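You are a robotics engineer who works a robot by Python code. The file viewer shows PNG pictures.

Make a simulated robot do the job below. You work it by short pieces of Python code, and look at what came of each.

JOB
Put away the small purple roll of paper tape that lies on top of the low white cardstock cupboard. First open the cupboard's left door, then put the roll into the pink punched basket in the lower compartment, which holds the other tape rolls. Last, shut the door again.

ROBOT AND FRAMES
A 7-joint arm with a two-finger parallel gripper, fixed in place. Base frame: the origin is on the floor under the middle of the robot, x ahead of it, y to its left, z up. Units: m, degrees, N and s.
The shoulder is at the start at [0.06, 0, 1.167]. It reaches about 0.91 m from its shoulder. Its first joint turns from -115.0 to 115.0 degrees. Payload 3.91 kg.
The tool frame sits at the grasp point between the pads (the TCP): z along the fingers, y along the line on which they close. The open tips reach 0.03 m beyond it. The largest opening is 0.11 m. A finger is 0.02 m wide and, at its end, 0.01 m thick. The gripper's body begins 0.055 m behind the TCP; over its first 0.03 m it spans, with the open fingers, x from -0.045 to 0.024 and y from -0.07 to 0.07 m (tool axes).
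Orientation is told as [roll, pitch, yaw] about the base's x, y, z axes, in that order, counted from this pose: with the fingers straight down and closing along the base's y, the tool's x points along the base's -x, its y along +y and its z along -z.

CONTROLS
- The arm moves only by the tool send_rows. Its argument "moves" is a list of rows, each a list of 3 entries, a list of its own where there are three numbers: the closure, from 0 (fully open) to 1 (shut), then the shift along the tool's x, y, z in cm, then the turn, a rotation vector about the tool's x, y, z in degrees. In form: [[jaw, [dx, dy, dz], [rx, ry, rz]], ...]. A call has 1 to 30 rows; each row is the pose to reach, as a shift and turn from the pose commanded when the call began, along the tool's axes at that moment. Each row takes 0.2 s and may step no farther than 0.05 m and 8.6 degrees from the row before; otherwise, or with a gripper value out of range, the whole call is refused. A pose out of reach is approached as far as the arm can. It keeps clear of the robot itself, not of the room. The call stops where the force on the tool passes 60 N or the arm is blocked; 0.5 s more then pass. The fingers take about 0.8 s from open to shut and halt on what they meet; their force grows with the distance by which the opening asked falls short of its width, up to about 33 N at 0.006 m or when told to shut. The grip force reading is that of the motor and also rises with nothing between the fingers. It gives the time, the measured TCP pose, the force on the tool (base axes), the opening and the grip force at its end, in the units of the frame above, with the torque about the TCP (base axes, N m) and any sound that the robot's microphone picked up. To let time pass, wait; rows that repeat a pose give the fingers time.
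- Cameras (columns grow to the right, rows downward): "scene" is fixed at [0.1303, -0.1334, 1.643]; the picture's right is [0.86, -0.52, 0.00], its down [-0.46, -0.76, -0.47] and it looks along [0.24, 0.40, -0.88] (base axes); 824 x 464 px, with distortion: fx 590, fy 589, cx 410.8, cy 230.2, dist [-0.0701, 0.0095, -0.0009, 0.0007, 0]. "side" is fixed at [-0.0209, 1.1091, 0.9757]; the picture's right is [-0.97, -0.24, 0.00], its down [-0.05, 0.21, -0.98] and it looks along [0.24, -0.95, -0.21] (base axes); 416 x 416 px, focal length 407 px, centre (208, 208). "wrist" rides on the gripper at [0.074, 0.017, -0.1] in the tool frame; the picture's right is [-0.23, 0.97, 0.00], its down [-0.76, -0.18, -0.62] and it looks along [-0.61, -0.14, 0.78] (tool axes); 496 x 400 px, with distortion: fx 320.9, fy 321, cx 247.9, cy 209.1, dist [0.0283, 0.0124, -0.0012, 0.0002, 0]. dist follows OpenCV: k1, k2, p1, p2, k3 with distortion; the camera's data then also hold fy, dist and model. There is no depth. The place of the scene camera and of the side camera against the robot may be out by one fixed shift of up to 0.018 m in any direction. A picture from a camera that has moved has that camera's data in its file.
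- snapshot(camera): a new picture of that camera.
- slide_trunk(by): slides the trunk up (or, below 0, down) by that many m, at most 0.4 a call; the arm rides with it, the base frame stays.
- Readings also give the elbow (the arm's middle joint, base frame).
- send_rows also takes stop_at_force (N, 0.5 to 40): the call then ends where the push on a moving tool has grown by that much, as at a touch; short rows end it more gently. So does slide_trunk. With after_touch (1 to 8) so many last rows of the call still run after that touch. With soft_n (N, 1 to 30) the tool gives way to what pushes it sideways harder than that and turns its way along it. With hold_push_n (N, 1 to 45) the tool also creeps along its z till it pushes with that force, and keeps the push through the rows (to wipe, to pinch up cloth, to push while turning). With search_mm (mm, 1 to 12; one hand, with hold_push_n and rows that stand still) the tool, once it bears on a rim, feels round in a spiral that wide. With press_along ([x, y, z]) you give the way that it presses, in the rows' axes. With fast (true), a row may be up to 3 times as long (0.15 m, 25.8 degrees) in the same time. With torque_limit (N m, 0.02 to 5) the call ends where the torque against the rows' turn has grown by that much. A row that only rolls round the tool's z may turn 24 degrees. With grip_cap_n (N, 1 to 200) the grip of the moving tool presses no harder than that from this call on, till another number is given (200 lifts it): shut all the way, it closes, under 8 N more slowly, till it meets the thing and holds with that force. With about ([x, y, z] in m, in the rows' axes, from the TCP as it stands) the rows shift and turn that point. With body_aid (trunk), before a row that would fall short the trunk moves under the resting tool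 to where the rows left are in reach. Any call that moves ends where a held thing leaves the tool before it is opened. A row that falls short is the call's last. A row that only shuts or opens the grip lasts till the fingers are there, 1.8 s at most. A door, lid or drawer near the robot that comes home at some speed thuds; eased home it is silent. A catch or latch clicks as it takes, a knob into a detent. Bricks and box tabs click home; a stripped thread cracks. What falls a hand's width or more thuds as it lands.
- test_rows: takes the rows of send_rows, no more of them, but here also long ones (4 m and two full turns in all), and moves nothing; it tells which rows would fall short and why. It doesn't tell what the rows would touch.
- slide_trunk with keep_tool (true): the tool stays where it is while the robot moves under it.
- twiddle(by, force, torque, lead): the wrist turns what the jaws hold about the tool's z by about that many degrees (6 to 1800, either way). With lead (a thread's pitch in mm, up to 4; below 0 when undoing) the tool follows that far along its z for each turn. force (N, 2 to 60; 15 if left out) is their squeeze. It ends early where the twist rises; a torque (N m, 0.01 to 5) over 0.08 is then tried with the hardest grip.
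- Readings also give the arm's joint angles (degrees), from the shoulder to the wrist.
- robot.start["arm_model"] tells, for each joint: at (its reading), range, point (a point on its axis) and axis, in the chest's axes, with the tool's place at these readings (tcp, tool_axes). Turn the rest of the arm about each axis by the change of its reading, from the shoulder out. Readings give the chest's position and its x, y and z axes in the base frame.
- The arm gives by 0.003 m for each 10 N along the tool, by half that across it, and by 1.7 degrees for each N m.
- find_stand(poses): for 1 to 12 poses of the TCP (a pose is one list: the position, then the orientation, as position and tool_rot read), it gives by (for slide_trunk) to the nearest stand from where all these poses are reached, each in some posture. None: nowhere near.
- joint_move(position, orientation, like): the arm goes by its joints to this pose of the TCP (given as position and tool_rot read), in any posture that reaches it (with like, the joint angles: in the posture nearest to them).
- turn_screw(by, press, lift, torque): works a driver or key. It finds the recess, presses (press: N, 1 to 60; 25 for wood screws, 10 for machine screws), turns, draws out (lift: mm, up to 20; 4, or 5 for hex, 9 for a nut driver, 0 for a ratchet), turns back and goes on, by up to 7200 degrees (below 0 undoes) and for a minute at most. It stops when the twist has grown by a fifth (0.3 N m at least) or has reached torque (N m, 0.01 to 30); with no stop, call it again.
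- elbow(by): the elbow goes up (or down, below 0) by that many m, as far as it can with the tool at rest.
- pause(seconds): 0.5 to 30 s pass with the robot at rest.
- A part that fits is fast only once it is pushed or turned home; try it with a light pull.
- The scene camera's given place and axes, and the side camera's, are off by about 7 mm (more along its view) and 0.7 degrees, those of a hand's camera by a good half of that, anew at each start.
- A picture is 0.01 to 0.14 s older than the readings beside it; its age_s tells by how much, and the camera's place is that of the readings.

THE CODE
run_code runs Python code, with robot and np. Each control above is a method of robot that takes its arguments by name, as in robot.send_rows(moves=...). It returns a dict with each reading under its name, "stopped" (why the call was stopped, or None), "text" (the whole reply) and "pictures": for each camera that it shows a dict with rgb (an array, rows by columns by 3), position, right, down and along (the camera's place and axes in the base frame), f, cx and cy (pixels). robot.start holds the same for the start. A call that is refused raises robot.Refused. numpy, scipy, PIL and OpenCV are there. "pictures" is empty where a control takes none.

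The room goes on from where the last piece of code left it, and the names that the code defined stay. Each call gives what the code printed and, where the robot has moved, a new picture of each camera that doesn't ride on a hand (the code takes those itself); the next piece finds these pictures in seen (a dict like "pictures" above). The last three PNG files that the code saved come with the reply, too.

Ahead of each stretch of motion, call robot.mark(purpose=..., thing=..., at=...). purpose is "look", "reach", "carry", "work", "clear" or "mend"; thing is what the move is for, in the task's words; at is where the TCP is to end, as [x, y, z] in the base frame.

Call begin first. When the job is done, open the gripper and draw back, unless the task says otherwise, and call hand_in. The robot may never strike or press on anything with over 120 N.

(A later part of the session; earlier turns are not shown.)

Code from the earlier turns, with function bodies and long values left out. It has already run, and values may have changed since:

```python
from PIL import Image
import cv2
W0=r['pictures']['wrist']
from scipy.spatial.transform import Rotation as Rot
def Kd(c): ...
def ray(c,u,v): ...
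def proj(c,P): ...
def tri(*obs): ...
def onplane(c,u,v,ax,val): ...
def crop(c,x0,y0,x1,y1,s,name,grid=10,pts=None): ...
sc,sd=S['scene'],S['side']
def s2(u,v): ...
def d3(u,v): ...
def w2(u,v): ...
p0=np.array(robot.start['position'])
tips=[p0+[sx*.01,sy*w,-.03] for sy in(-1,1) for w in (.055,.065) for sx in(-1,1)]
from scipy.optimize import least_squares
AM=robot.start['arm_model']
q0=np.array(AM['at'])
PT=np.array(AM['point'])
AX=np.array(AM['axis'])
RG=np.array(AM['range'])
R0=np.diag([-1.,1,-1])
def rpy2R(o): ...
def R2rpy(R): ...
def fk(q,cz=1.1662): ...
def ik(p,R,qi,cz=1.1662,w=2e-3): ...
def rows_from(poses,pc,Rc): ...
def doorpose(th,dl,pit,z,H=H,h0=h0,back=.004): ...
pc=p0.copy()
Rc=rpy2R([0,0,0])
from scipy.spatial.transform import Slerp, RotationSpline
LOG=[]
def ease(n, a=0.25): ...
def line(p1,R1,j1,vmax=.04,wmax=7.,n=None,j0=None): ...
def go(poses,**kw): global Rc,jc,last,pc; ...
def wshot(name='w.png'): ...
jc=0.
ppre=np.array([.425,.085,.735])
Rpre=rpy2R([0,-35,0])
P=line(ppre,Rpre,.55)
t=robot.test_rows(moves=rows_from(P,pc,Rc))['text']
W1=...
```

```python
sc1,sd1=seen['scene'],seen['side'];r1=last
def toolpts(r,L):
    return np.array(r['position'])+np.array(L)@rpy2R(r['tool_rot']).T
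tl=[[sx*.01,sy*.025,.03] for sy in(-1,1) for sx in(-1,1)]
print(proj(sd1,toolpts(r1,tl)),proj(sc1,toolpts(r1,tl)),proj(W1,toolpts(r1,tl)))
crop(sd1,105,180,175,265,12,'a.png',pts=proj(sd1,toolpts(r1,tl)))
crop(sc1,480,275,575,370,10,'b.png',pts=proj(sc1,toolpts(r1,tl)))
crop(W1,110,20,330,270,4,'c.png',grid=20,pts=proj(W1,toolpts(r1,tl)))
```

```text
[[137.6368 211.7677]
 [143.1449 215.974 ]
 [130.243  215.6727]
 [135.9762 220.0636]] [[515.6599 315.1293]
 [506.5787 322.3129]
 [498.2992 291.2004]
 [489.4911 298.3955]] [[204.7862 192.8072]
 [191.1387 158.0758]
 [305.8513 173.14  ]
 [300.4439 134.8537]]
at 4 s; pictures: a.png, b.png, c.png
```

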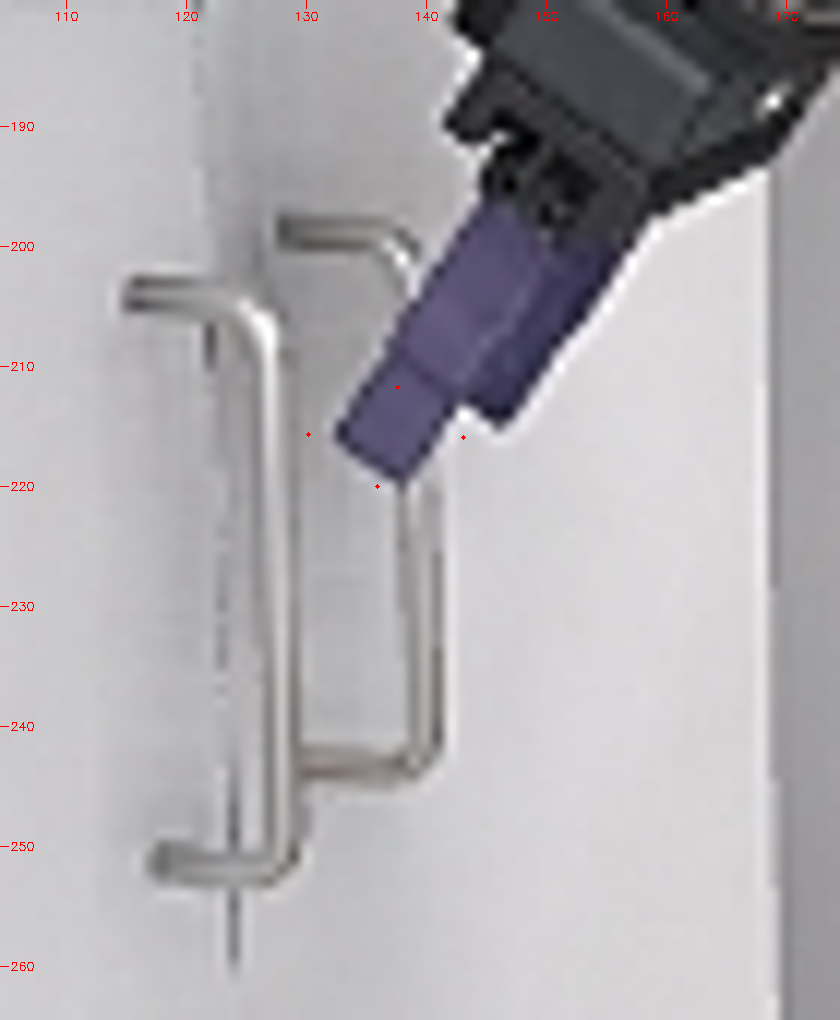

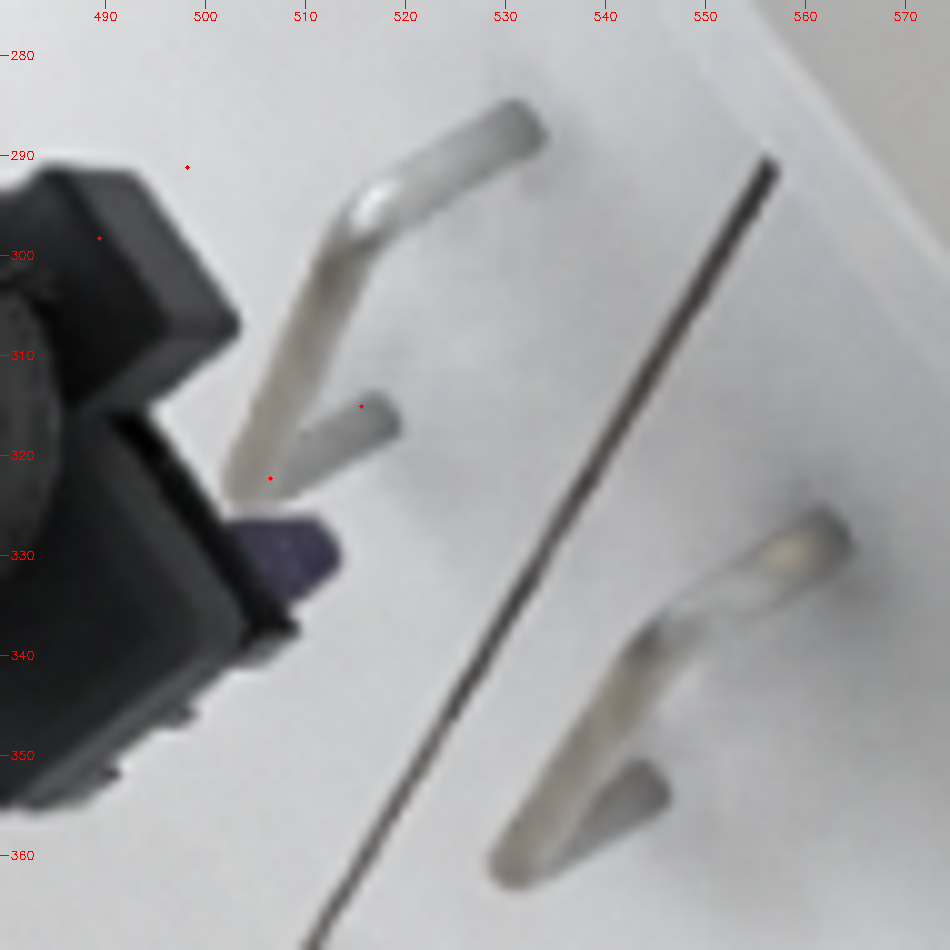

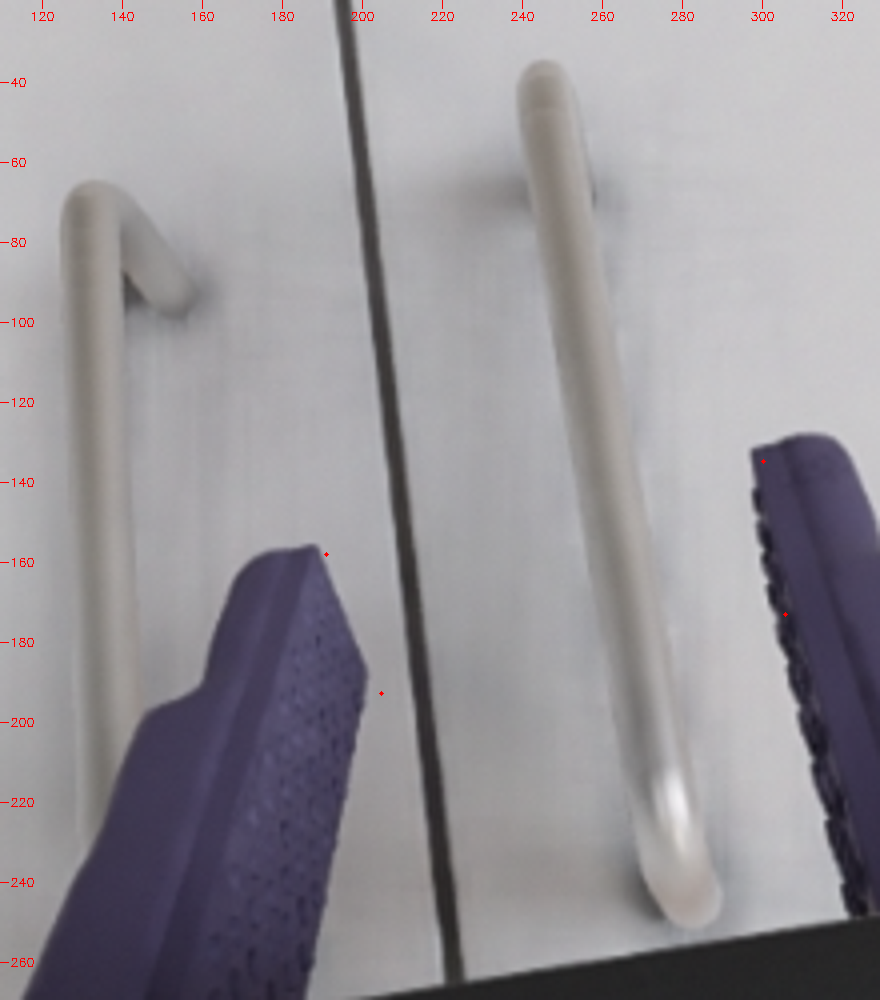

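```python
def corr(c,e):
    B=np.array([c['right'],c['down'],c['along']]).T
    U,_,Vt=np.linalg.svd(B);B=U@Vt
    B2=B@Rot.from_rotvec(e[3:6]).as_matrix()
    d=dict(c);d['position']=np.array(c['position'])+B@e[:3];d['right'],d['down'],d['along']=B2.T
    return d
r0=robot.start
names=['X','Y','psi','W','hy','zt','zb','d','ztop','ox','oy','zh1','zh0','zbot','rx','ry','rz','hx']
g0=np.array([.51,.045,0,.40,.042,.74,.60,.036,.853,.012,.42,.785,.745,.075,.53,.165,.87,0.])
def model(g):
    G=dict(zip(names,g));c,s=np.cos(G['psi']),np.sin(G['psi'])
    def T(x,y,z): return np.array([G['X']+c*x-s*y,G['Y']+s*x+c*y,z])
    return G,T
KN=[('scene',sc,toolpts(r0,[[.008,-.064,.03]])[0],(253.8,144.5),1.),('scene',sc,toolpts(r0,[[-.008,-.064,.03]])[0],(267,138.5),1.),
 ('scene',sc1,toolpts(r1,[[-.01,-.025,.03]])[0],(511.3,326),1.),
 ('side',sd,toolpts(r0,[[-.01,-.055,.03]])[0],(183.5,84.4),.6),('side',sd,toolpts(r0,[[.01,-.055,.03]])[0],(193.5,84.2),.8),('side',sd,toolpts(r0,[[.01,.055,.03]])[0],(173.4,78.4),.6),
 ('side',sd1,toolpts(r1,[[.01,-.025,.03]])[0],(146,215.6),.6),('side',sd1,toolpts(r1,[[.01,.025,.03]])[0],(138.4,220),.6),
 ('wrist',W1,toolpts(r1,[[-.01,-.025,.03]])[0],(201.5,188),1.5),('wrist',W1,toolpts(r1,[[.01,-.025,.03]])[0],(188.5,155.5),1.5),('wrist',W1,toolpts(r1,[[.01,.025,.03]])[0],(297.3,131.5),1.5),
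 ('wrist',W0,toolpts(r0,[[.01,.055,.03]])[0],(366,117),1.5),('wrist',W0,toolpts(r0,[[-.01,.055,.03]])[0],(366,155.5),1.5)]
def obs(G,T):
    O=[];L=[]
    def add(P,*l):
        for k,c,uv,s in l:O.append((k,c,P,uv,s))
    add(T(0,G['hy'],G['zt']),('scene',sc,(531.8,287),1),('side',sd,(115.5,204),.7),('wrist',W1,(283,244.5),1.5))
    add(T(0,G['hy'],G['zb']),('scene',sc,(517.5,316),1),('side',sd,(117.6,251.3),.7),('wrist',W1,(252.5,68),2))
    add(T(0,-G['hy'],G['zt']),('scene',sc,(562.3,327.8),1),('side',sd,(128.2,198.6),.7))
    add(T(0,-G['hy'],G['zb']),('scene',sc,(544.3,353),1),('wrist',W1,(153,93.5),1.5))
    add(T(-G['ox'],G['oy'],G['ztop']),('scene',sc,(409.8,90.3),.7),('side',sd,(25,184),.7))
    add(T(G['hx'],G['W'],G['zh1']),('scene',sc,(419.5,124),1),('side',sd,(31.6,217.3),.7),('wrist',W0,(305,232.3),1))
    add(T(G['hx'],G['W'],G['zh0']),('scene',sc,(419.3,136),1),('side',sd,(33,237),.7),('wrist',W0,(301.7,217.5),1))
    add(T(0,0,G['zbot']),('scene',sc,(495.3,395.5),1.5),('wrist',W0,(166,116),1.5))
    add(T(0,G['W'],G['zbot']),('scene',sc,(416.5,277.5),2),('wrist',W0,(275.8,88),2))
    add(np.array([G['rx'],G['ry'],G['rz']]),('scene',sc,(528.7,207.3),.7),('side',sd,(93.4,160.2),.7))
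    # lines
    L+= [(k,c,T(-G['d'],G['hy'],.62),T(-G['d'],G['hy'],.72),uv,.7) for k,c,uv in[('scene',sc,(512.5,303)),('scene',sc,(505.5,320)),('side',sd,(127,212)),('side',sd,(128.2,246)),('wrist',W1,(247.8,60)),('wrist',W1,(272.5,200))]]
    L+= [(k,c,T(-G['d'],-G['hy'],.62),T(-G['d'],-G['hy'],.72),uv,.7) for k,c,uv in[('scene',sc,(543,341)),('scene',sc,(532.5,358)),('side',sd,(139,206)),('side',sd,(139.9,238)),('wrist',W1,(132.3,85)),('wrist',W1,(136.3,190))]]
    L+= [(k,c,T(0,0,.3),T(0,0,.8),uv,.8) for k,c,uv in[('scene',sc,(556.3,291.3)),('scene',sc,(511,369)),('side',sd,(121,178)),('side',sd,(124,257)),('wrist',W1,(195.3,20)),('wrist',W1,(223,264)),('wrist',W0,(136.5,176))]]
    return O,L
EXTRA=[]
def resid(x):
    E={'scene':x[:6],'side':x[6:12],'wrist':x[12:18]};G,T=model(x[18:]);O,L=obs(G,T);r=[];cache={}
    def cc(k,c):
        if id(c) not in cache: cache[id(c)]=corr(c,E[k])
        return cache[id(c)]
    for k,c,P,uv,s in O+KN+EXTRA: r+=list((proj(cc(k,c),P)[0]-uv)/s)
    for k,c,A,B,uv,s in L:
        a,b=proj(cc(k,c),[A,B]);t=(b-a)/np.linalg.norm(b-a);dd=np.array(uv)-a;r.append((t[0]*dd[1]-t[1]*dd[0])/s)
    for k,sp,sr in(('scene',.011,.6),('side',.011,.6),('wrist',.003,.35)):
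        r+=list(E[k][:3]/sp)+list(np.degrees(E[k][3:])/sr)
    r.append(G['hx']/.002)
    return np.array(r)
sol=least_squares(resid,np.r_[np.zeros(18),g0],loss='soft_l1',f_scale=2)
E={'scene':sol.x[:6],'side':sol.x[6:12],'wrist':sol.x[12:18]};G,T=model(sol.x[18:])
sg=np.sqrt(np.diag(np.linalg.inv(sol.jac.T@sol.jac)))
print(E);print({k:(round(v,4),round(s,4)) for (k,v),s in zip(G.items(),sg[18:])});print(np.sqrt(np.mean(sol.fun**2)),sol.fun.round(1))
print('bar',T(-G['d'],G['hy'],0),'hinge',T(G['hx'],G['W'],0))
```

```text
{'scene': array([ 0.0092, -0.0117,  0.0128,  0.0029, -0.    , -0.0049]), 'side': array([-0.0052, -0.0017,  0.0005, -0.0005, -0.0026, -0.0113]), 'wrist': array([ 0.0018,  0.0017, -0.0012,  0.0006, -0.004 ,  0.0039])}
{'X': (np.float64(0.5109), np.float64(0.0013)), 'Y': (np.float64(0.0516), np.float64(0.0006)), 'psi': (np.float64(0.0053), np.float64(0.0057)), 'W': (np.float64(0.3947), np.float64(0.0014)), 'hy': (np.float64(0.0407), np.float64(0.0004)), 'zt': (np.float64(0.74), np.float64(0.001)), 'zb': (np.float64(0.6015), np.float64(0.0015)), 'd': (np.float64(0.034), np.float64(0.0009)), 'ztop': (np.float64(0.8554), np.float64(0.002)), 'ox': (np.float64(0.0082), np.float64(0.0022)), 'oy': (np.float64(0.417), np.float64(0.002)), 'zh1': (np.float64(0.7844), np.float64(0.0021)), 'zh0': (np.float64(0.7455), np.float64(0.0022)), 'zbot': (np.float64(0.0835), np.float64(0.0105)), 'rx': (np.float64(0.5305), np.float64(0.0016)), 'ry': (np.float64(0.1685), np.float64(0.0015)), 'rz': (np.float64(0.8705), np.float64(0.0019)), 'hx': (np.float64(-0.0), np.float64(0.0017))}
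0.49511215800111574 [ 0.2  0.2  0.2  0.4  0.3  0.3  0.7 -0.1 -0.1  0.1  0.4 -0.1  0.1 -0.3 -0.1  0.5  0.3 -0.7  0.9 -0.3 -0.3  0.8 -0.6 -0.5  0.3 -0.5  0.2  0.6  0.2
  0.5  0.2  0.5  0.5 -0.3  0.4 -0.1 -0.4  0.3 -0.2 -0.  -0.3  0.   0.4  0.4 -0.2  0.4 -0.7 -0.4  0.6 -0.6 -1.   0.1 -0.3 -0.4 -0.8 -0.1 -0.1  0.1
  0.5  0.1 -0.1  0.1  0.7 -0.5  0.9  1.2  0.3 -0.2 -0.2 -0.  -0.6 -1.2 -0.3  0.4 -0.4  0.1 -0.2 -0.   1.3 -0.8 -0.6  0.4  0.1  0.2 -0.2 -0.1  0.1
  0.4 -0.4 -0.1 -0.6  0.1 -1.3  0.8 -1.1  1.2  0.3 -0.  -0.5 -0.5 -0.2  0.  -0.  -0.2 -1.1  0.6  0.6 -0.4  0.1 -0.7  0.6 -0. ]
bar [0.4767 0.0921 0.    ] hinge [0.5088 0.4463 0.    ]
at 4 s; pictures: none, as the robot has not moved
```

```python
H=np.array([.5095,.4463]);h0=np.array([.4767,.0921])
pg,Rg=doorpose(0,0,-35,.70,H,h0,back=.003)
P=line(pg,Rg,.65,n=6)+[(1,pg,Rg)]
robot.mark(purpose='reach',thing="handle of the cupboard's left door",at=pg.tolist())
go(P);W2=wshot()
```

```text
time_s: 6.2
position: [0.4726, 0.0893, 0.7007]
tool_rot: [-0.2, -35.1, 0.1]
wrist_force: [0.5, -2.3, -0.2]
torque: [0.1, 0.01, 0.0]
width: 0.0097
finger_force: 32.5
joint angles: [-47.7, 91.6, -28.2, 118.2, -0.5, -52.2, 54.4]
elbow: [0.3341, 0.2743, 1.1241]
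joints allow a turn about the tool's z of: [240.0, -40.0]
trunk travel left (down, up): [-0.752, 0.238]
chest position: [0.0003, -0.0007, 1.166]
chest axes: [[1.0, -0.0002, -0.0002], [0.0002, 1.0, 0.0001], [0.0002, -0.0001, 1.0]]
at 6 s; pictures: scene, side, w.png
```

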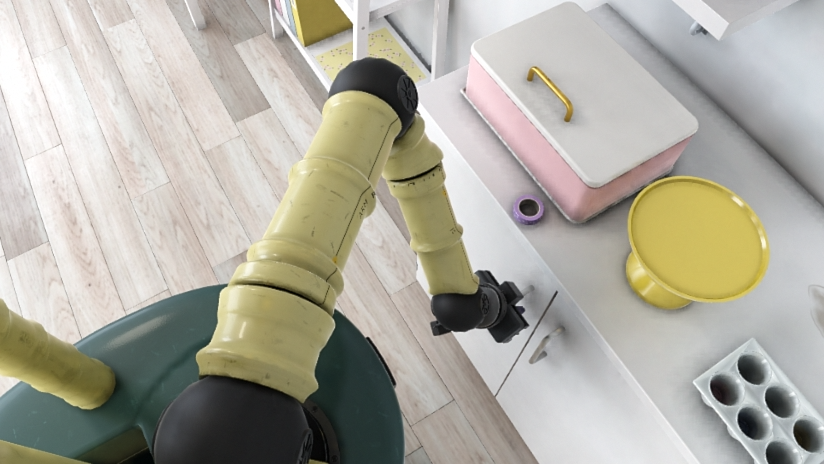

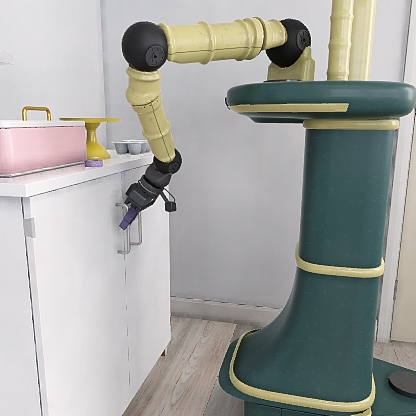

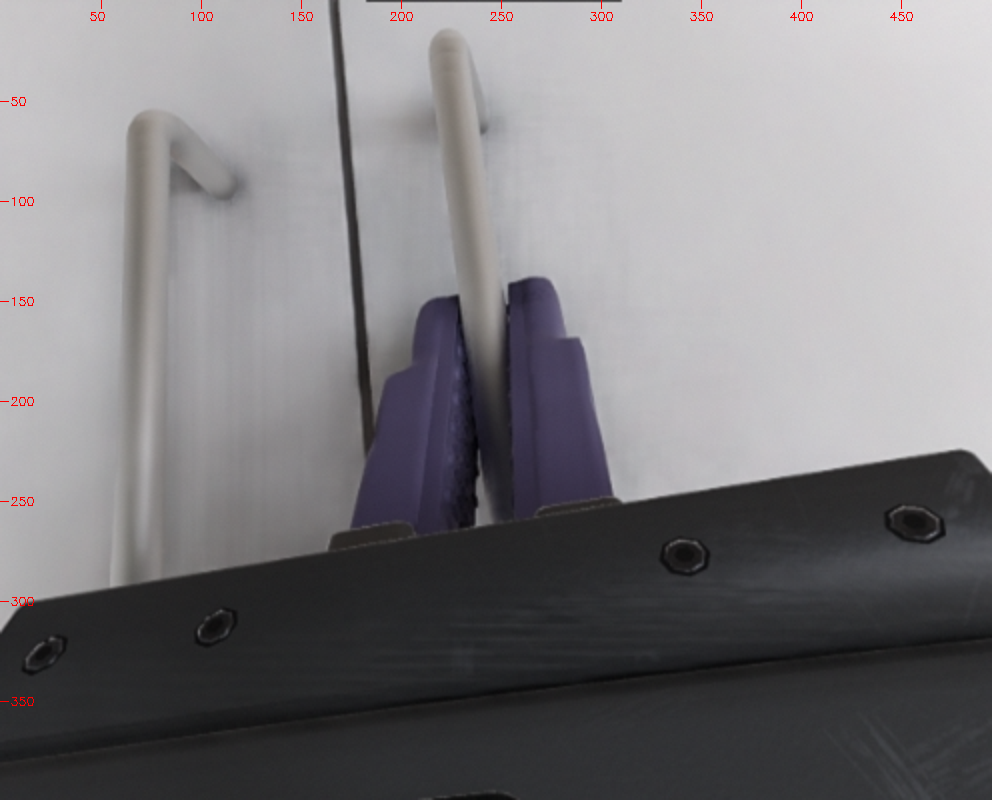

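```python
H=np.array([.5095,.445]);h0=np.array([.4767,.0900])
for thm,dm in((88,0),(88,6),(85,0)):
    P=[(1,)+doorpose(thm*s,dm*s,-35,.70,H,h0,back=.003) for s in ease(30,.25)]
    print(thm,dm,robot.test_rows(moves=rows_from(P,pc,Rc))['text'])
    q=np.array(last['joint angles'])
    for i,(j,p,R) in enumerate(P):
        q,e,a=ik(p,R,q)
        if i%5==4: print(p,q.round(0),round(e,4))
```

```text
88 0 every row is in reach
[0.4337 0.0963 0.7   ] [-52.  91. -24. 122.   8. -52.  57.] 0.0
[0.3299 0.1367 0.7   ] [-65.  89. -13. 127.  34. -41.  62.] 0.0
[0.2371 0.2145 0.7   ] [-83.  85. -10. 118.  85. -19.  42.] 0.0
[0.1758 0.3188 0.7   ] [-70.  84.  14.  97. 124. -45.  14.] 0.0
[0.1531 0.4279 0.7   ] [-69.  91.  23.  67. 140. -65.   9.] 0.0
[0.1535 0.4684 0.7   ] [-71.  96.  25.  52. 145. -74.   7.] 0.0
88 6 every row is in reach
[0.4337 0.0963 0.7   ] [-51.  92. -25. 122.   8. -52.  57.] 0.0
[0.3298 0.1366 0.7   ] [-65.  89. -13. 127.  33. -43.  62.] 0.0
[0.237  0.2144 0.7   ] [-85.  85. -11. 119.  79. -19.  47.] 0.0
[0.1756 0.3187 0.7   ] [-72.  84.  12.  98. 122. -44.  14.] 0.0
[0.1528 0.4278 0.7   ] [-71.  91.  22.  69. 138. -64.   6.] 0.0
[0.1532 0.4684 0.7   ] [-72.  96.  24.  53. 142. -73.   4.] 0.0
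85 0 every row is in reach
[0.435  0.0961 0.7   ] [-51.  92. -25. 122.   8. -52.  57.] 0.0
[0.3344 0.1341 0.7   ] [-64.  89. -14. 127.  33. -42.  62.] 0.0
[0.2433 0.2075 0.7   ] [-85.  86. -13. 119.  77. -16.  50.] 0.0
[0.1808 0.3063 0.7   ] [-71.  83.  12. 100. 122. -42.  15.] 0.0
[0.1544 0.4106 0.7   ] [-69.  90.  21.  73. 139. -62.   9.] 0.0
[0.1527 0.4497 0.7   ] [-70.  94.  24.  59. 143. -70.   7.] 0.0
at 6 s; pictures: scene, side
```

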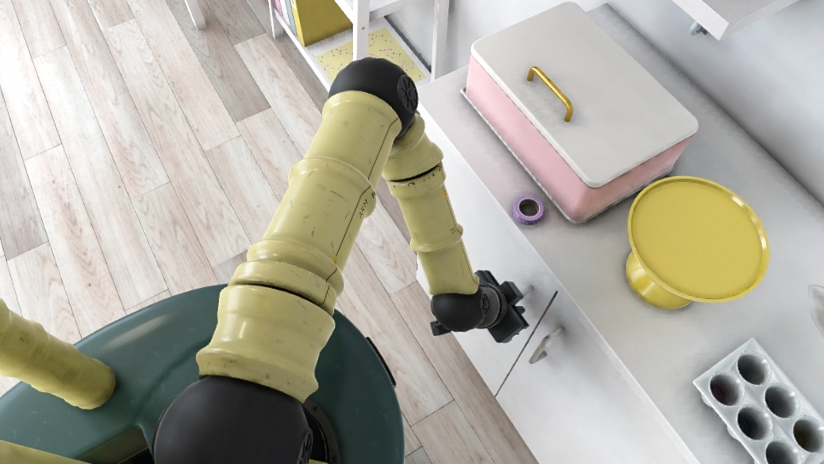

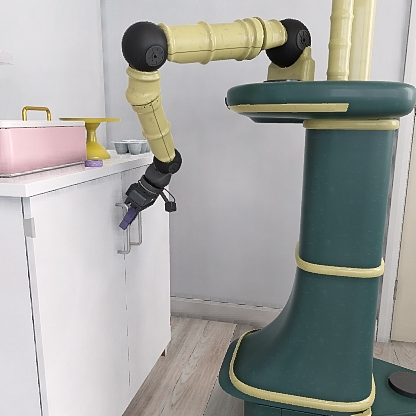

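```python
P=[(1,)+doorpose(88*s,0,-35,.70,H,h0,back=.003) for s in ease(30,.25)]
robot.mark(purpose='work',thing="the cupboard's left door",at=P[-1][1].tolist())
go(P);W3=wshot()
```

```text
time_s: 12.8
position: [0.1547, 0.4682, 0.7001]
tool_rot: [0.1, -35.5, -88.0]
wrist_force: [8.2, -0.4, 1.7]
torque: [-0.27, -0.06, 0.01]
width: 0.0098
finger_force: 32.5
joint angles: [-70.2, 96.5, 26.4, 51.2, 143.1, -75.2, 7.2]
elbow: [0.174, 0.367, 1.0883]
joints allow a turn about the tool's z of: [170.0, -150.0]
trunk travel left (down, up): [-0.752, 0.238]
chest position: [0.0021, 0.0005, 1.1671]
chest axes: [[1.0, 0.0005, -0.0008], [-0.0005, 1.0, -0.0001], [0.0008, 0.0001, 1.0]]
at 13 s; pictures: scene, side, w.png
```

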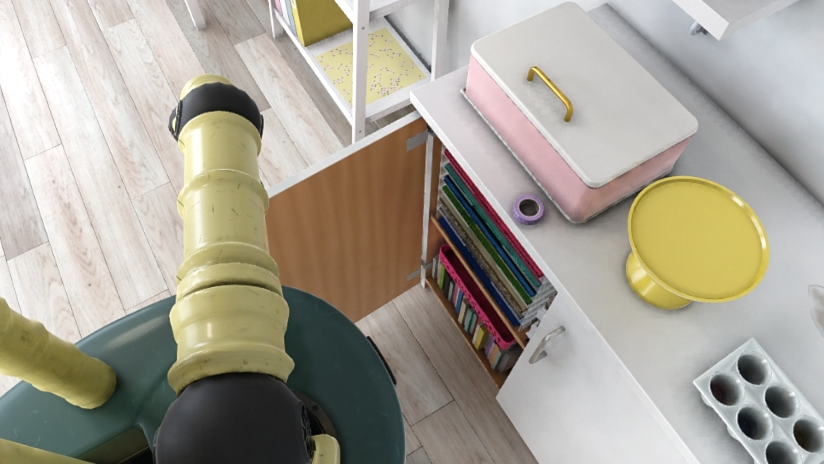

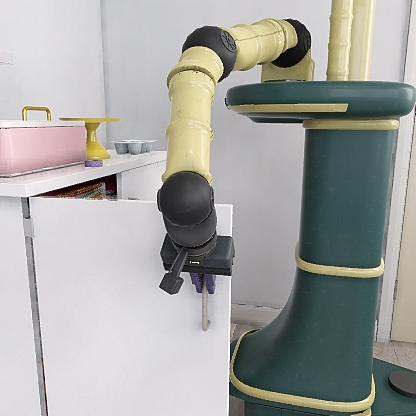

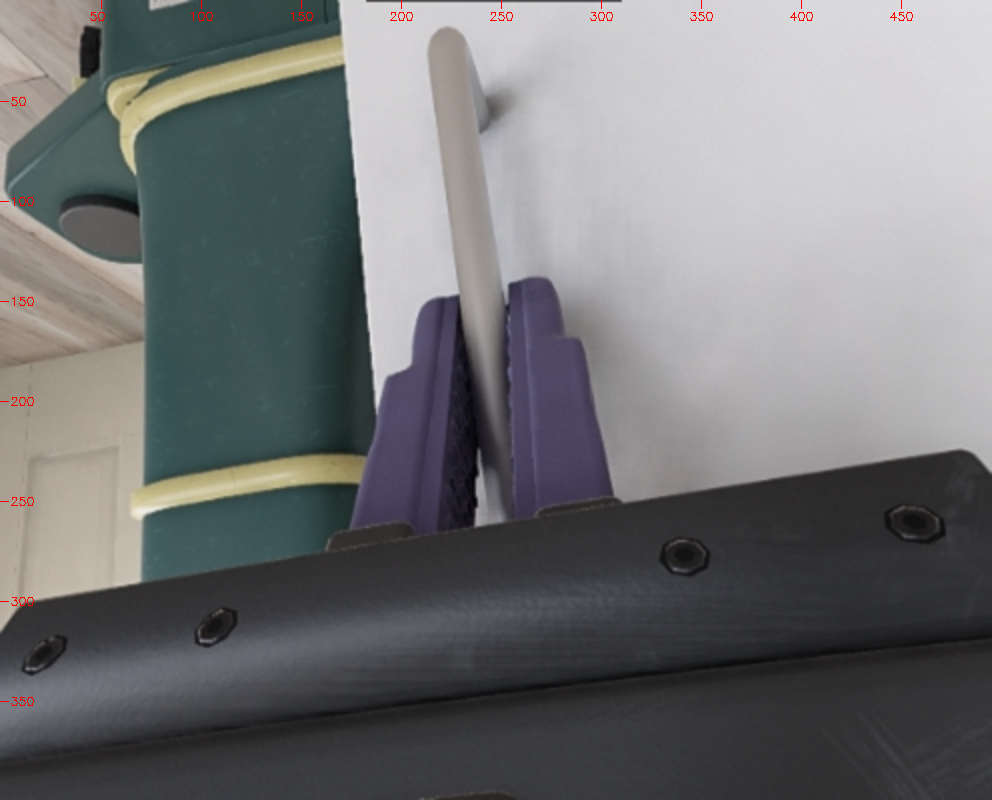

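```python
r3=last
ims=[robot.snapshot(camera='scene')['pictures']['scene'] for _ in range(6)]
sc3=dict(ims[0]);sc3['rgb']=np.mean([i['rgb'] for i in ims],0).astype(np.uint8)
scb=dict(sc3);scb['rgb']=(255*(sc3['rgb']/255.)**.6).astype(np.uint8)
crop(scb,405,195,565,405,6,'a.png')
crop(scb,395,95,585,345,5,'b.png')
sd3=seen['side']
crop(sd3,10,150,150,230,8,'c.png')
print(sc3['position'])
```

```text
[ 0.1303 -0.1334  1.643 ]
at 13 s; pictures: a.png, b.png, c.png
```

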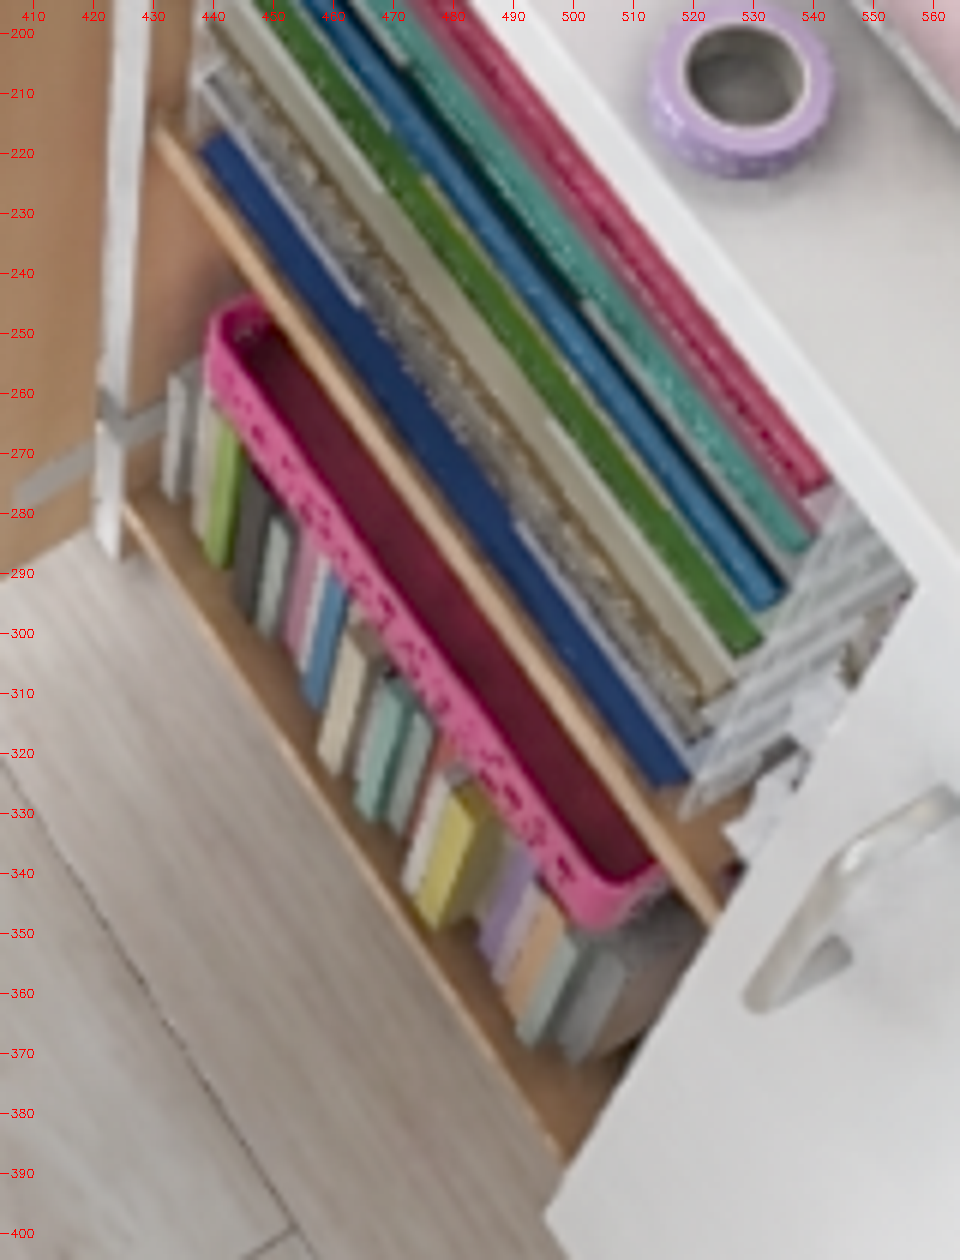

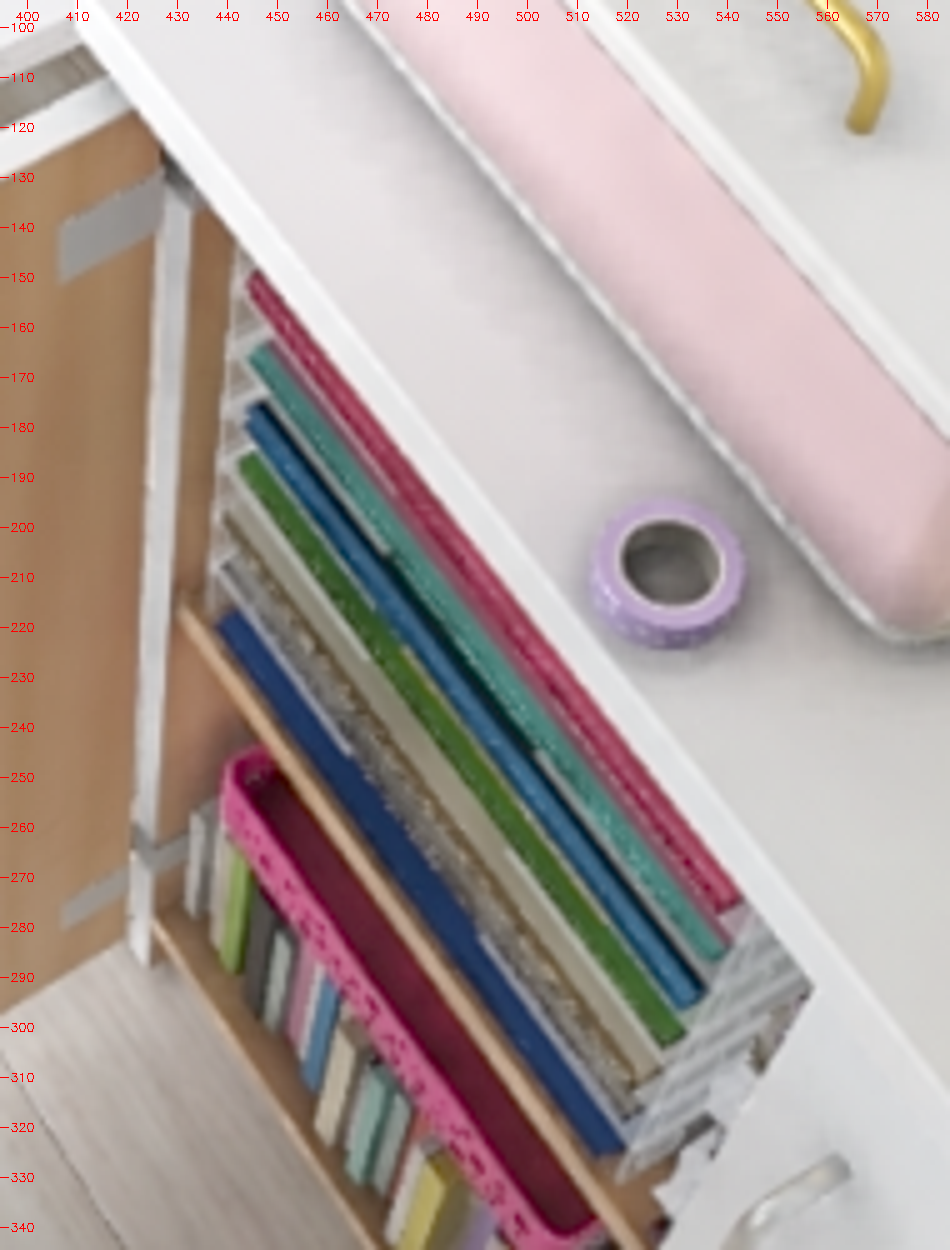

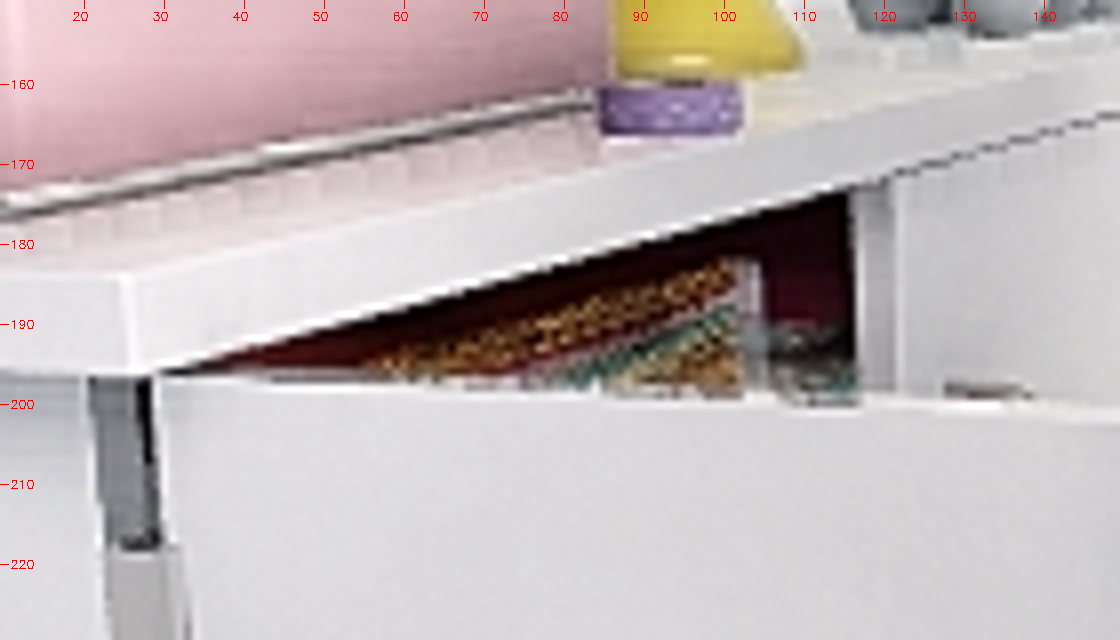

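```python
C=corr(sc,E['scene']);D=corr(sd,E['side'])
for nm,uv in dict(shelfL=(431.5,215),shelfLb=(430.5,219.5),shelfR=(524.5,346),shelfRb=(522.5,349),floorL=(426,278),floorR=(499,386),rimL=(440,249),rimLm=(443,256),rimR=(504,341),rimRR=(513,340),baskbotL=(439.5,260),baskbotR=(501,349),bookbot=(441,289.5),booktop=(442,264),ybot=(476,349.5),ytop=(482,327),sidebot=(424.5,288)).items():
    print(nm,[onplane(C,*uv,0,x).round(3).tolist() for x in(.53,.545,.56,.575)])
print('roll',[onplane(C,*uv,2,.8705) for uv in[(513.5,207),(543.8,207),(528.7,194),(528.7,220)]])
print('roll side',[onplane(D,*uv,1,.1685) for uv in[(84.3,163),(102.5,163),(93.4,160.2),(93.4,166.2)]])
print('bin base',[onplane(C,*uv,2,.8554) for uv in[(460,91),(540,186),(568,220),(578,223),(672,170)]])
print('bin lid',tri((C,592,187),(D,84,121.5)),[onplane(C,*uv,2,.965) for uv in[(471,48),(585,182),(595,187),(697,128)]])
print('stand',tri((C,698,239),(D,89.5,118.5)),[onplane(C,*uv,2,.985) for uv in[(628,225),(640,192),(680,176),(645,275),(700,302)]])
print('edge',[onplane(C,*uv,2,.8554) for uv in[(480,178),(599,333)]])
```

```text
shelfL [[0.53, 0.42, 0.467], [0.545, 0.441, 0.421], [0.56, 0.463, 0.376], [0.575, 0.484, 0.33]]
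shelfLb [[0.53, 0.423, 0.442], [0.545, 0.444, 0.395], [0.56, 0.466, 0.348], [0.575, 0.487, 0.301]]
shelfR [[0.53, 0.06, 0.47], [0.545, 0.067, 0.425], [0.56, 0.075, 0.379], [0.575, 0.082, 0.333]]
shelfRb [[0.53, 0.061, 0.448], [0.545, 0.068, 0.401], [0.56, 0.075, 0.355], [0.575, 0.082, 0.308]]
floorL [[0.53, 0.426, 0.095], [0.545, 0.448, 0.034], [0.56, 0.469, -0.026], [0.575, 0.491, -0.086]]
floorR [[0.53, 0.065, 0.106], [0.545, 0.072, 0.046], [0.56, 0.079, -0.014], [0.575, 0.087, -0.074]]
rimL [[0.53, 0.375, 0.37], [0.545, 0.395, 0.32], [0.56, 0.414, 0.271], [0.575, 0.434, 0.221]]
rimLm [[0.53, 0.361, 0.357], [0.545, 0.38, 0.307], [0.56, 0.399, 0.257], [0.575, 0.418, 0.207]]
rimR [[0.53, 0.109, 0.372], [0.545, 0.118, 0.322], [0.56, 0.127, 0.273], [0.575, 0.136, 0.223]]
rimRR [[0.53, 0.09, 0.43], [0.545, 0.098, 0.383], [0.56, 0.107, 0.335], [0.575, 0.115, 0.288]]
baskbotL [[0.53, 0.373, 0.313], [0.545, 0.392, 0.261], [0.56, 0.412, 0.209], [0.575, 0.431, 0.157]]
baskbotR [[0.53, 0.107, 0.316], [0.545, 0.116, 0.264], [0.56, 0.125, 0.212], [0.575, 0.134, 0.161]]
bookbot [[0.53, 0.352, 0.163], [0.545, 0.371, 0.105], [0.56, 0.39, 0.048], [0.575, 0.408, -0.01]]
booktop [[0.53, 0.361, 0.311], [0.545, 0.38, 0.259], [0.56, 0.399, 0.207], [0.575, 0.418, 0.155]]
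ybot [[0.53, 0.175, 0.117], [0.545, 0.186, 0.058], [0.56, 0.198, -0.001], [0.575, 0.21, -0.061]]
ytop [[0.53, 0.18, 0.288], [0.545, 0.192, 0.235], [0.56, 0.203, 0.183], [0.575, 0.215, 0.13]]
sidebot [[0.53, 0.431, 0.011], [0.545, 0.453, -0.053], [0.56, 0.474, -0.116], [0.575, 0.496, -0.18]]
roll [array([0.5115, 0.181 , 0.8705]), array([0.551 , 0.1575, 0.8705]), array([0.545 , 0.1879, 0.8705]), array([0.5179, 0.151 , 0.8705])]
roll side [array([0.5558, 0.1685, 0.8617]), array([0.5037, 0.1685, 0.8636]), array([0.5292, 0.1685, 0.8698]), array([0.5301, 0.1685, 0.8544])]
bin base [array([0.5751, 0.4239, 0.8554]), array([0.577 , 0.1968, 0.8554]), array([0.577 , 0.1256, 0.8554]), array([0.587 , 0.1136, 0.8554]), array([0.7806, 0.1119, 0.8554])]
bin lid (array([0.5795, 0.116 , 0.9648]), [0.0025, 0.0025]) [array([0.5781, 0.4119, 0.965 ]), array([0.5736, 0.1256, 0.965 ]), array([0.5803, 0.1123, 0.965 ]), array([0.7755, 0.1147, 0.965 ])]
stand (array([ 0.6429, -0.0202,  0.9728]), [0.0018, 0.0018]) [array([0.5674, 0.0389, 0.985 ]), array([0.6141, 0.0686, 0.985 ]), array([0.6783, 0.0599, 0.985 ]), array([ 0.5396, -0.0254,  0.985 ]), array([ 0.5736, -0.0873,  0.985 ])]
edge [array([0.5041, 0.2575, 0.8554]), array([ 0.5032, -0.0395,  0.8554])]
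at 13 s; pictures: none, as the robot has not moved
```

```python
def overlay(c,cc,box,s,name,segs,gam=.55):
    x0,y0,x1,y1=box
    im=(255*(c['rgb'][y0:y1,x0:x1]/255.)**gam).astype(np.uint8)
    im=np.array(Image.fromarray(im).resize(((x1-x0)*s,(y1-y0)*s),Image.BICUBIC))
    for A,B,col,*tx in segs:
        a,b=((proj(cc,[A,B])-[x0,y0]+.5)*s).astype(int)
        cv2.line(im,tuple(map(int,a)),tuple(map(int,b)),col,1)
        if tx: cv2.putText(im,tx[0],tuple(map(int,b)),0,.4,col,1)
    Image.fromarray(im).save(name)
def gridsegs(r,y=0):
    sg=[]
    for x in np.arange(-.08,.101,.02): sg.append((*toolpts(r,[[x,y,-.26],[x,y,.04]]),(255,0,0),'%d'%round(x*100)))
    for z in np.arange(-.26,.041,.02): sg.append((*toolpts(r,[[-.08,y,z],[.11,y,z]]),(0,160,255),'%d'%round(z*100)))
    return sg
overlay(sd1,D,(120,120,220,230),10,'a.png',gridsegs(r1))
overlay(sc,C,(120,0,290,150),7,'b.png',gridsegs(r0))
overlay(sd3,D,(140,160,250,310),8,'c.png',[])
```

```text
at 13 s; pictures: a.png, b.png, c.png
```

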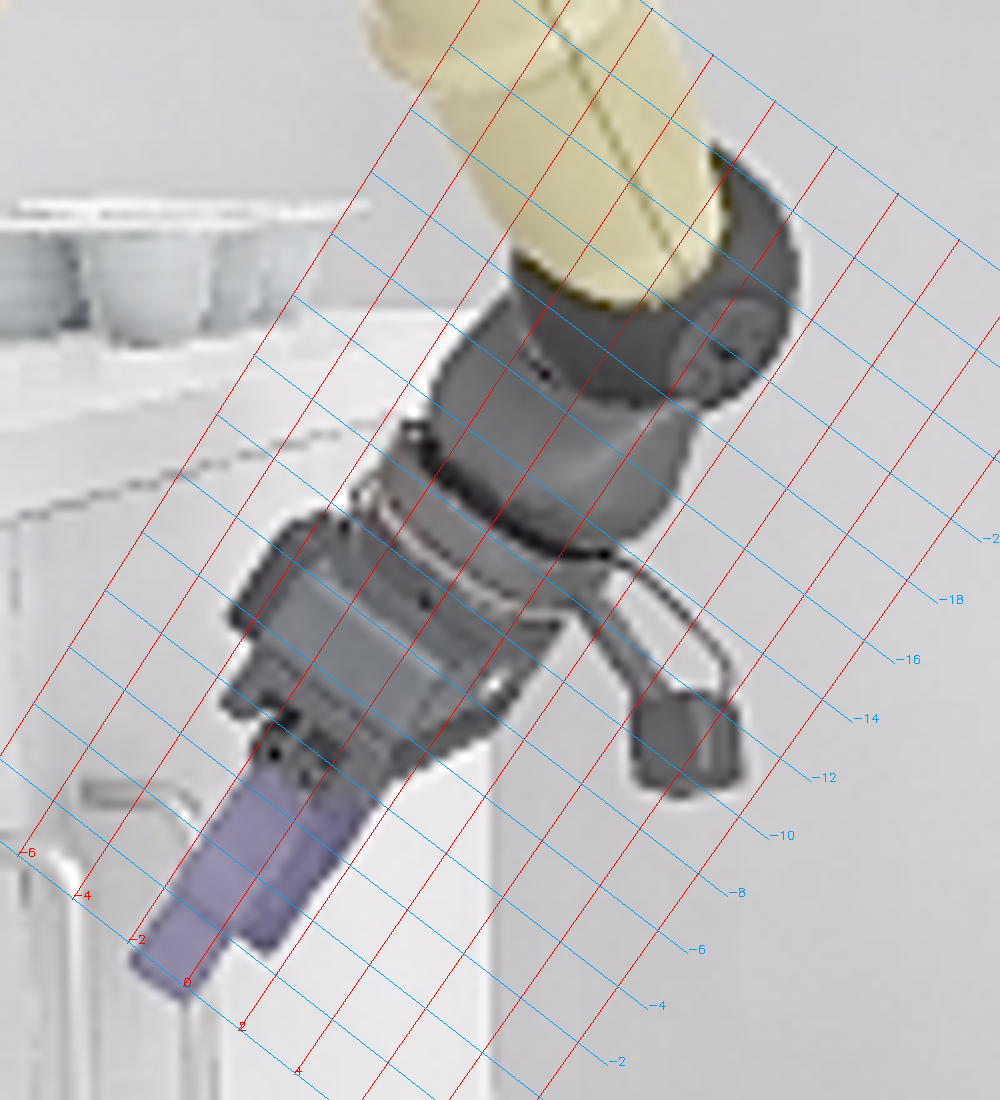

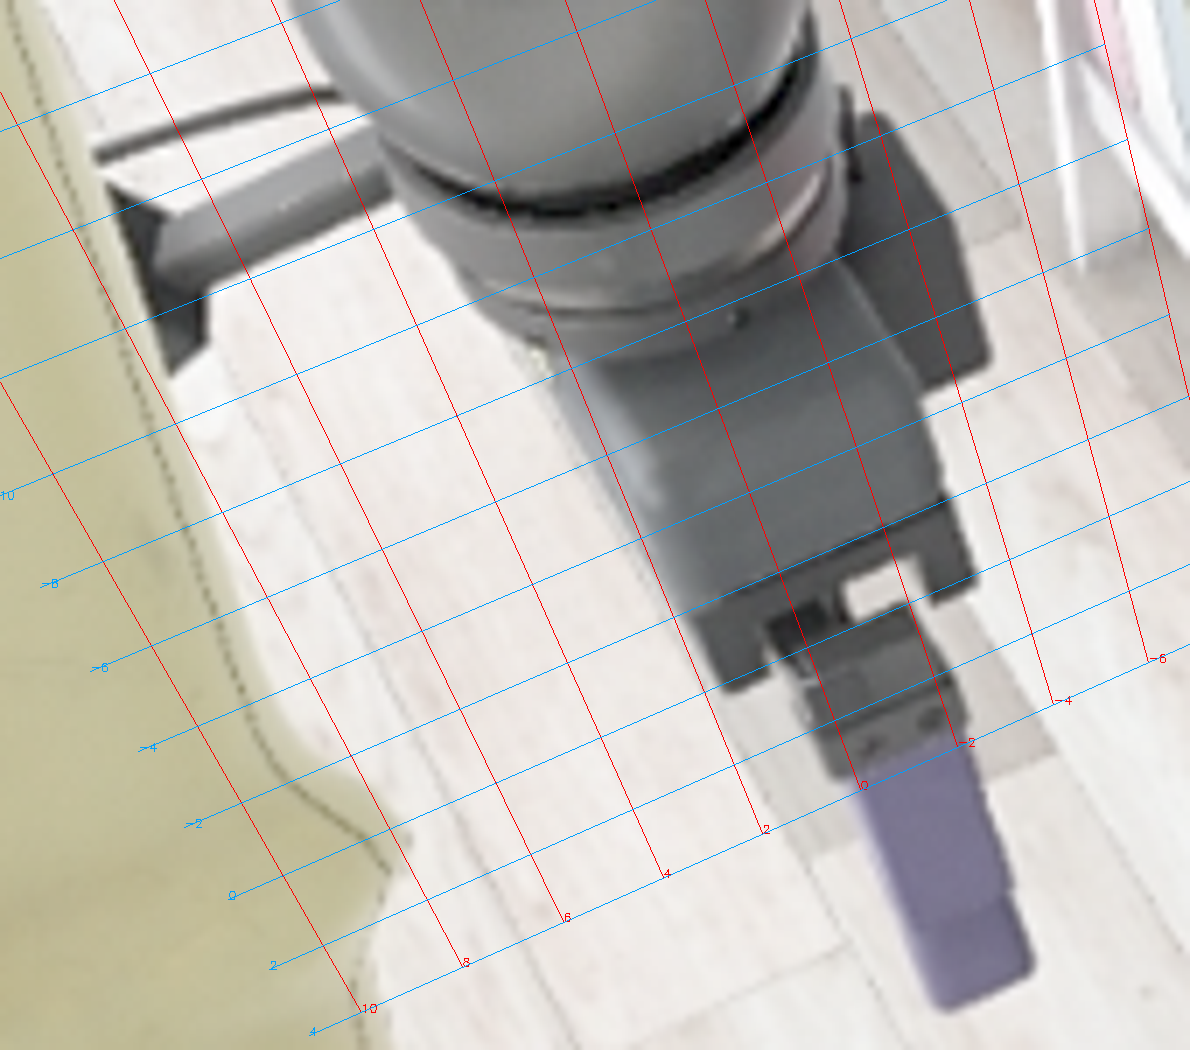

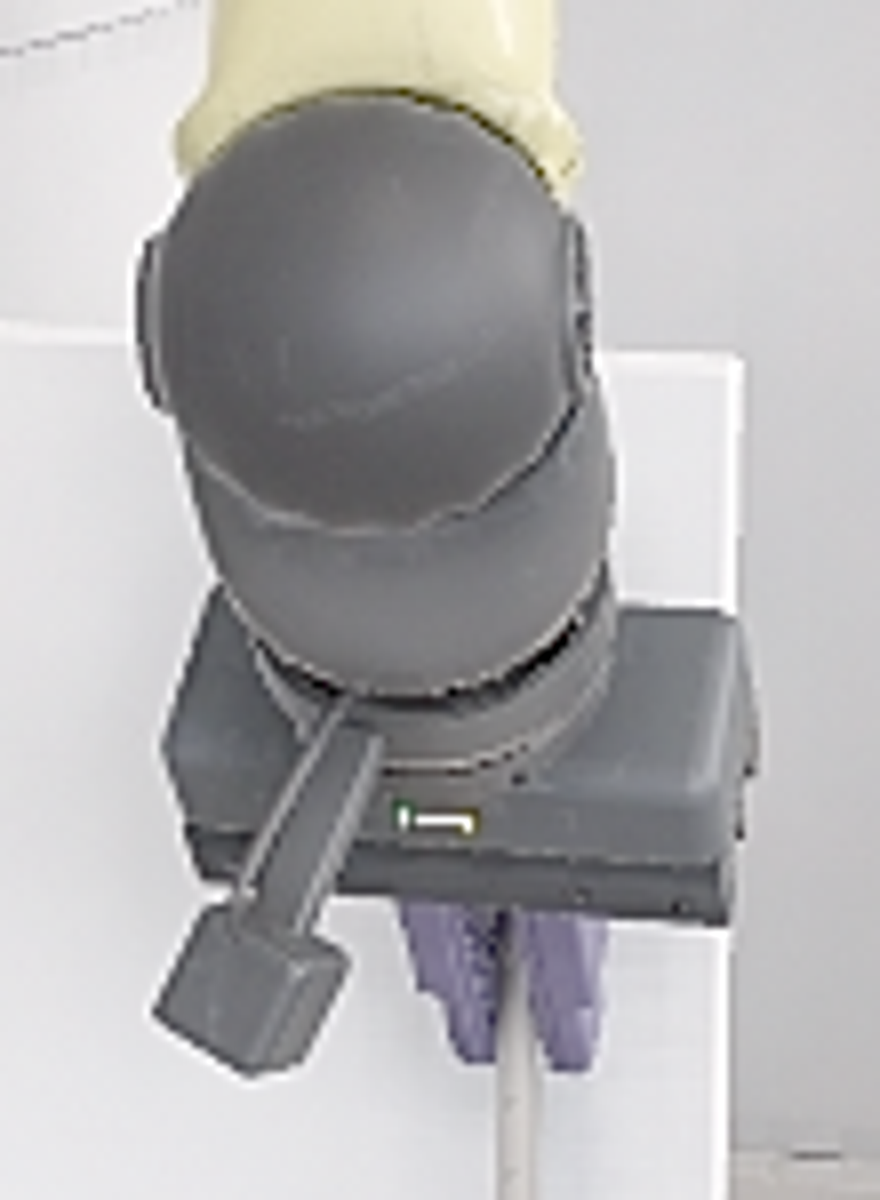

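```python
def densify(poly,st=.002):
    out=[]
    for a,b in zip(poly,poly[1:]+poly[:1]):
        a,b=np.array(a),np.array(b);n=max(1,int(np.linalg.norm(b-a)/st));out+=[a+(b-a)*k/n for k in range(n)]
    return out
body=[(.01,.03),(.01,-.04),(.013,-.04),(.013,-.055),(.024,-.055),(.025,-.10),(.034,-.10),(.034,-.135),(.04,-.15),(.04,-.185),(.043,-.205),(.03,-.236),(0,-.248),(-.03,-.236),(-.043,-.205),(-.04,-.185),(-.04,-.15),(-.035,-.135),(-.035,-.105),(-.046,-.095),(-.046,-.063),(-.024,-.063),(-.024,-.055),(-.013,-.055),(-.013,-.04),(-.01,-.04),(-.01,.03)]
camp=[(.03,-.122),(.062,-.11),(.084,-.09),(.102,-.112),(.08,-.13),(.03,-.135)]
HP=np.array(densify(body)+densify(camp))
def handxz(a,x,z):
    s,c=np.sin(np.radians(a)),np.cos(np.radians(a))
    return np.stack([x-HP[:,0]*c+HP[:,1]*s,z-HP[:,0]*s-HP[:,1]*c],1)
def dbox(P,x0,x1,z0,z1):
    dx=np.maximum(x0-P[:,0],P[:,0]-x1);dz=np.maximum(z0-P[:,1],P[:,1]-z1)
    return np.min(np.hypot(np.maximum(dx,0),np.maximum(dz,0))+np.minimum(np.maximum(dx,dz),0))
def clear(a,x,z,rimx=.545,rimz=.32,shx=.533,shz=.43):
    P=handxz(a,x,z);return dbox(P,rimx-.004,rimx+.006,0,rimz),dbox(P,shx,1,shz,.85)
for drop in (0,.01,.02):
  for a in (30,35,40,45,50,55,60):
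    s,c=np.sin(np.radians(a)),np.cos(np.radians(a))
    z=.26+drop+.03*c+.01*s+.002
    b=max(((min(clear(a,x,z)),x) for x in np.arange(.56,.68,.002)))
    print(drop,a,round(z,3),np.round(b,3),np.round(clear(a,b[1],z),3))
```

```text
0 30 0.293 [-0.003  0.574] [-0.003 -0.002]
0 35 0.292 [-0.001  0.584] [-0.001  0.   ]
0 40 0.291 [0.    0.592] [0.    0.006]
0 45 0.29 [0.001 0.616] [0.001 0.001]
0 50 0.289 [0.004 0.632] [0.004 0.004]
0 55 0.287 [0.002 0.66 ] [0.002 0.004]
0 60 0.286 [-0.004  0.588] [-0.004  0.057]
0.01 30 0.303 [-0.002  0.57 ] [-0.001 -0.002]
0.01 35 0.302 [0.001 0.578] [0.002 0.001]
0.01 40 0.301 [0.004 0.588] [0.004 0.006]
0.01 45 0.3 [0.003 0.594] [0.003 0.013]
0.01 50 0.299 [0.004 0.62 ] [0.004 0.005]
0.01 55 0.297 [0.007 0.64 ] [0.007 0.007]
0.01 60 0.296 [0.    0.642] [0.    0.022]
0.02 30 0.313 [-0.002  0.564] [-0.002 -0.002]
0.02 35 0.312 [0.001 0.57 ] [0.001 0.002]
0.02 40 0.311 [0.005 0.58 ] [0.007 0.005]
0.02 45 0.31 [0.009 0.59 ] [0.009 0.009]
0.02 50 0.309 [0.006 0.596] [0.006 0.017]
0.02 55 0.307 [0.008 0.626] [0.008 0.008]
0.02 60 0.306 [0.007 0.64 ] [0.007 0.014]
at 13 s; pictures: none, as the robot has not moved
```

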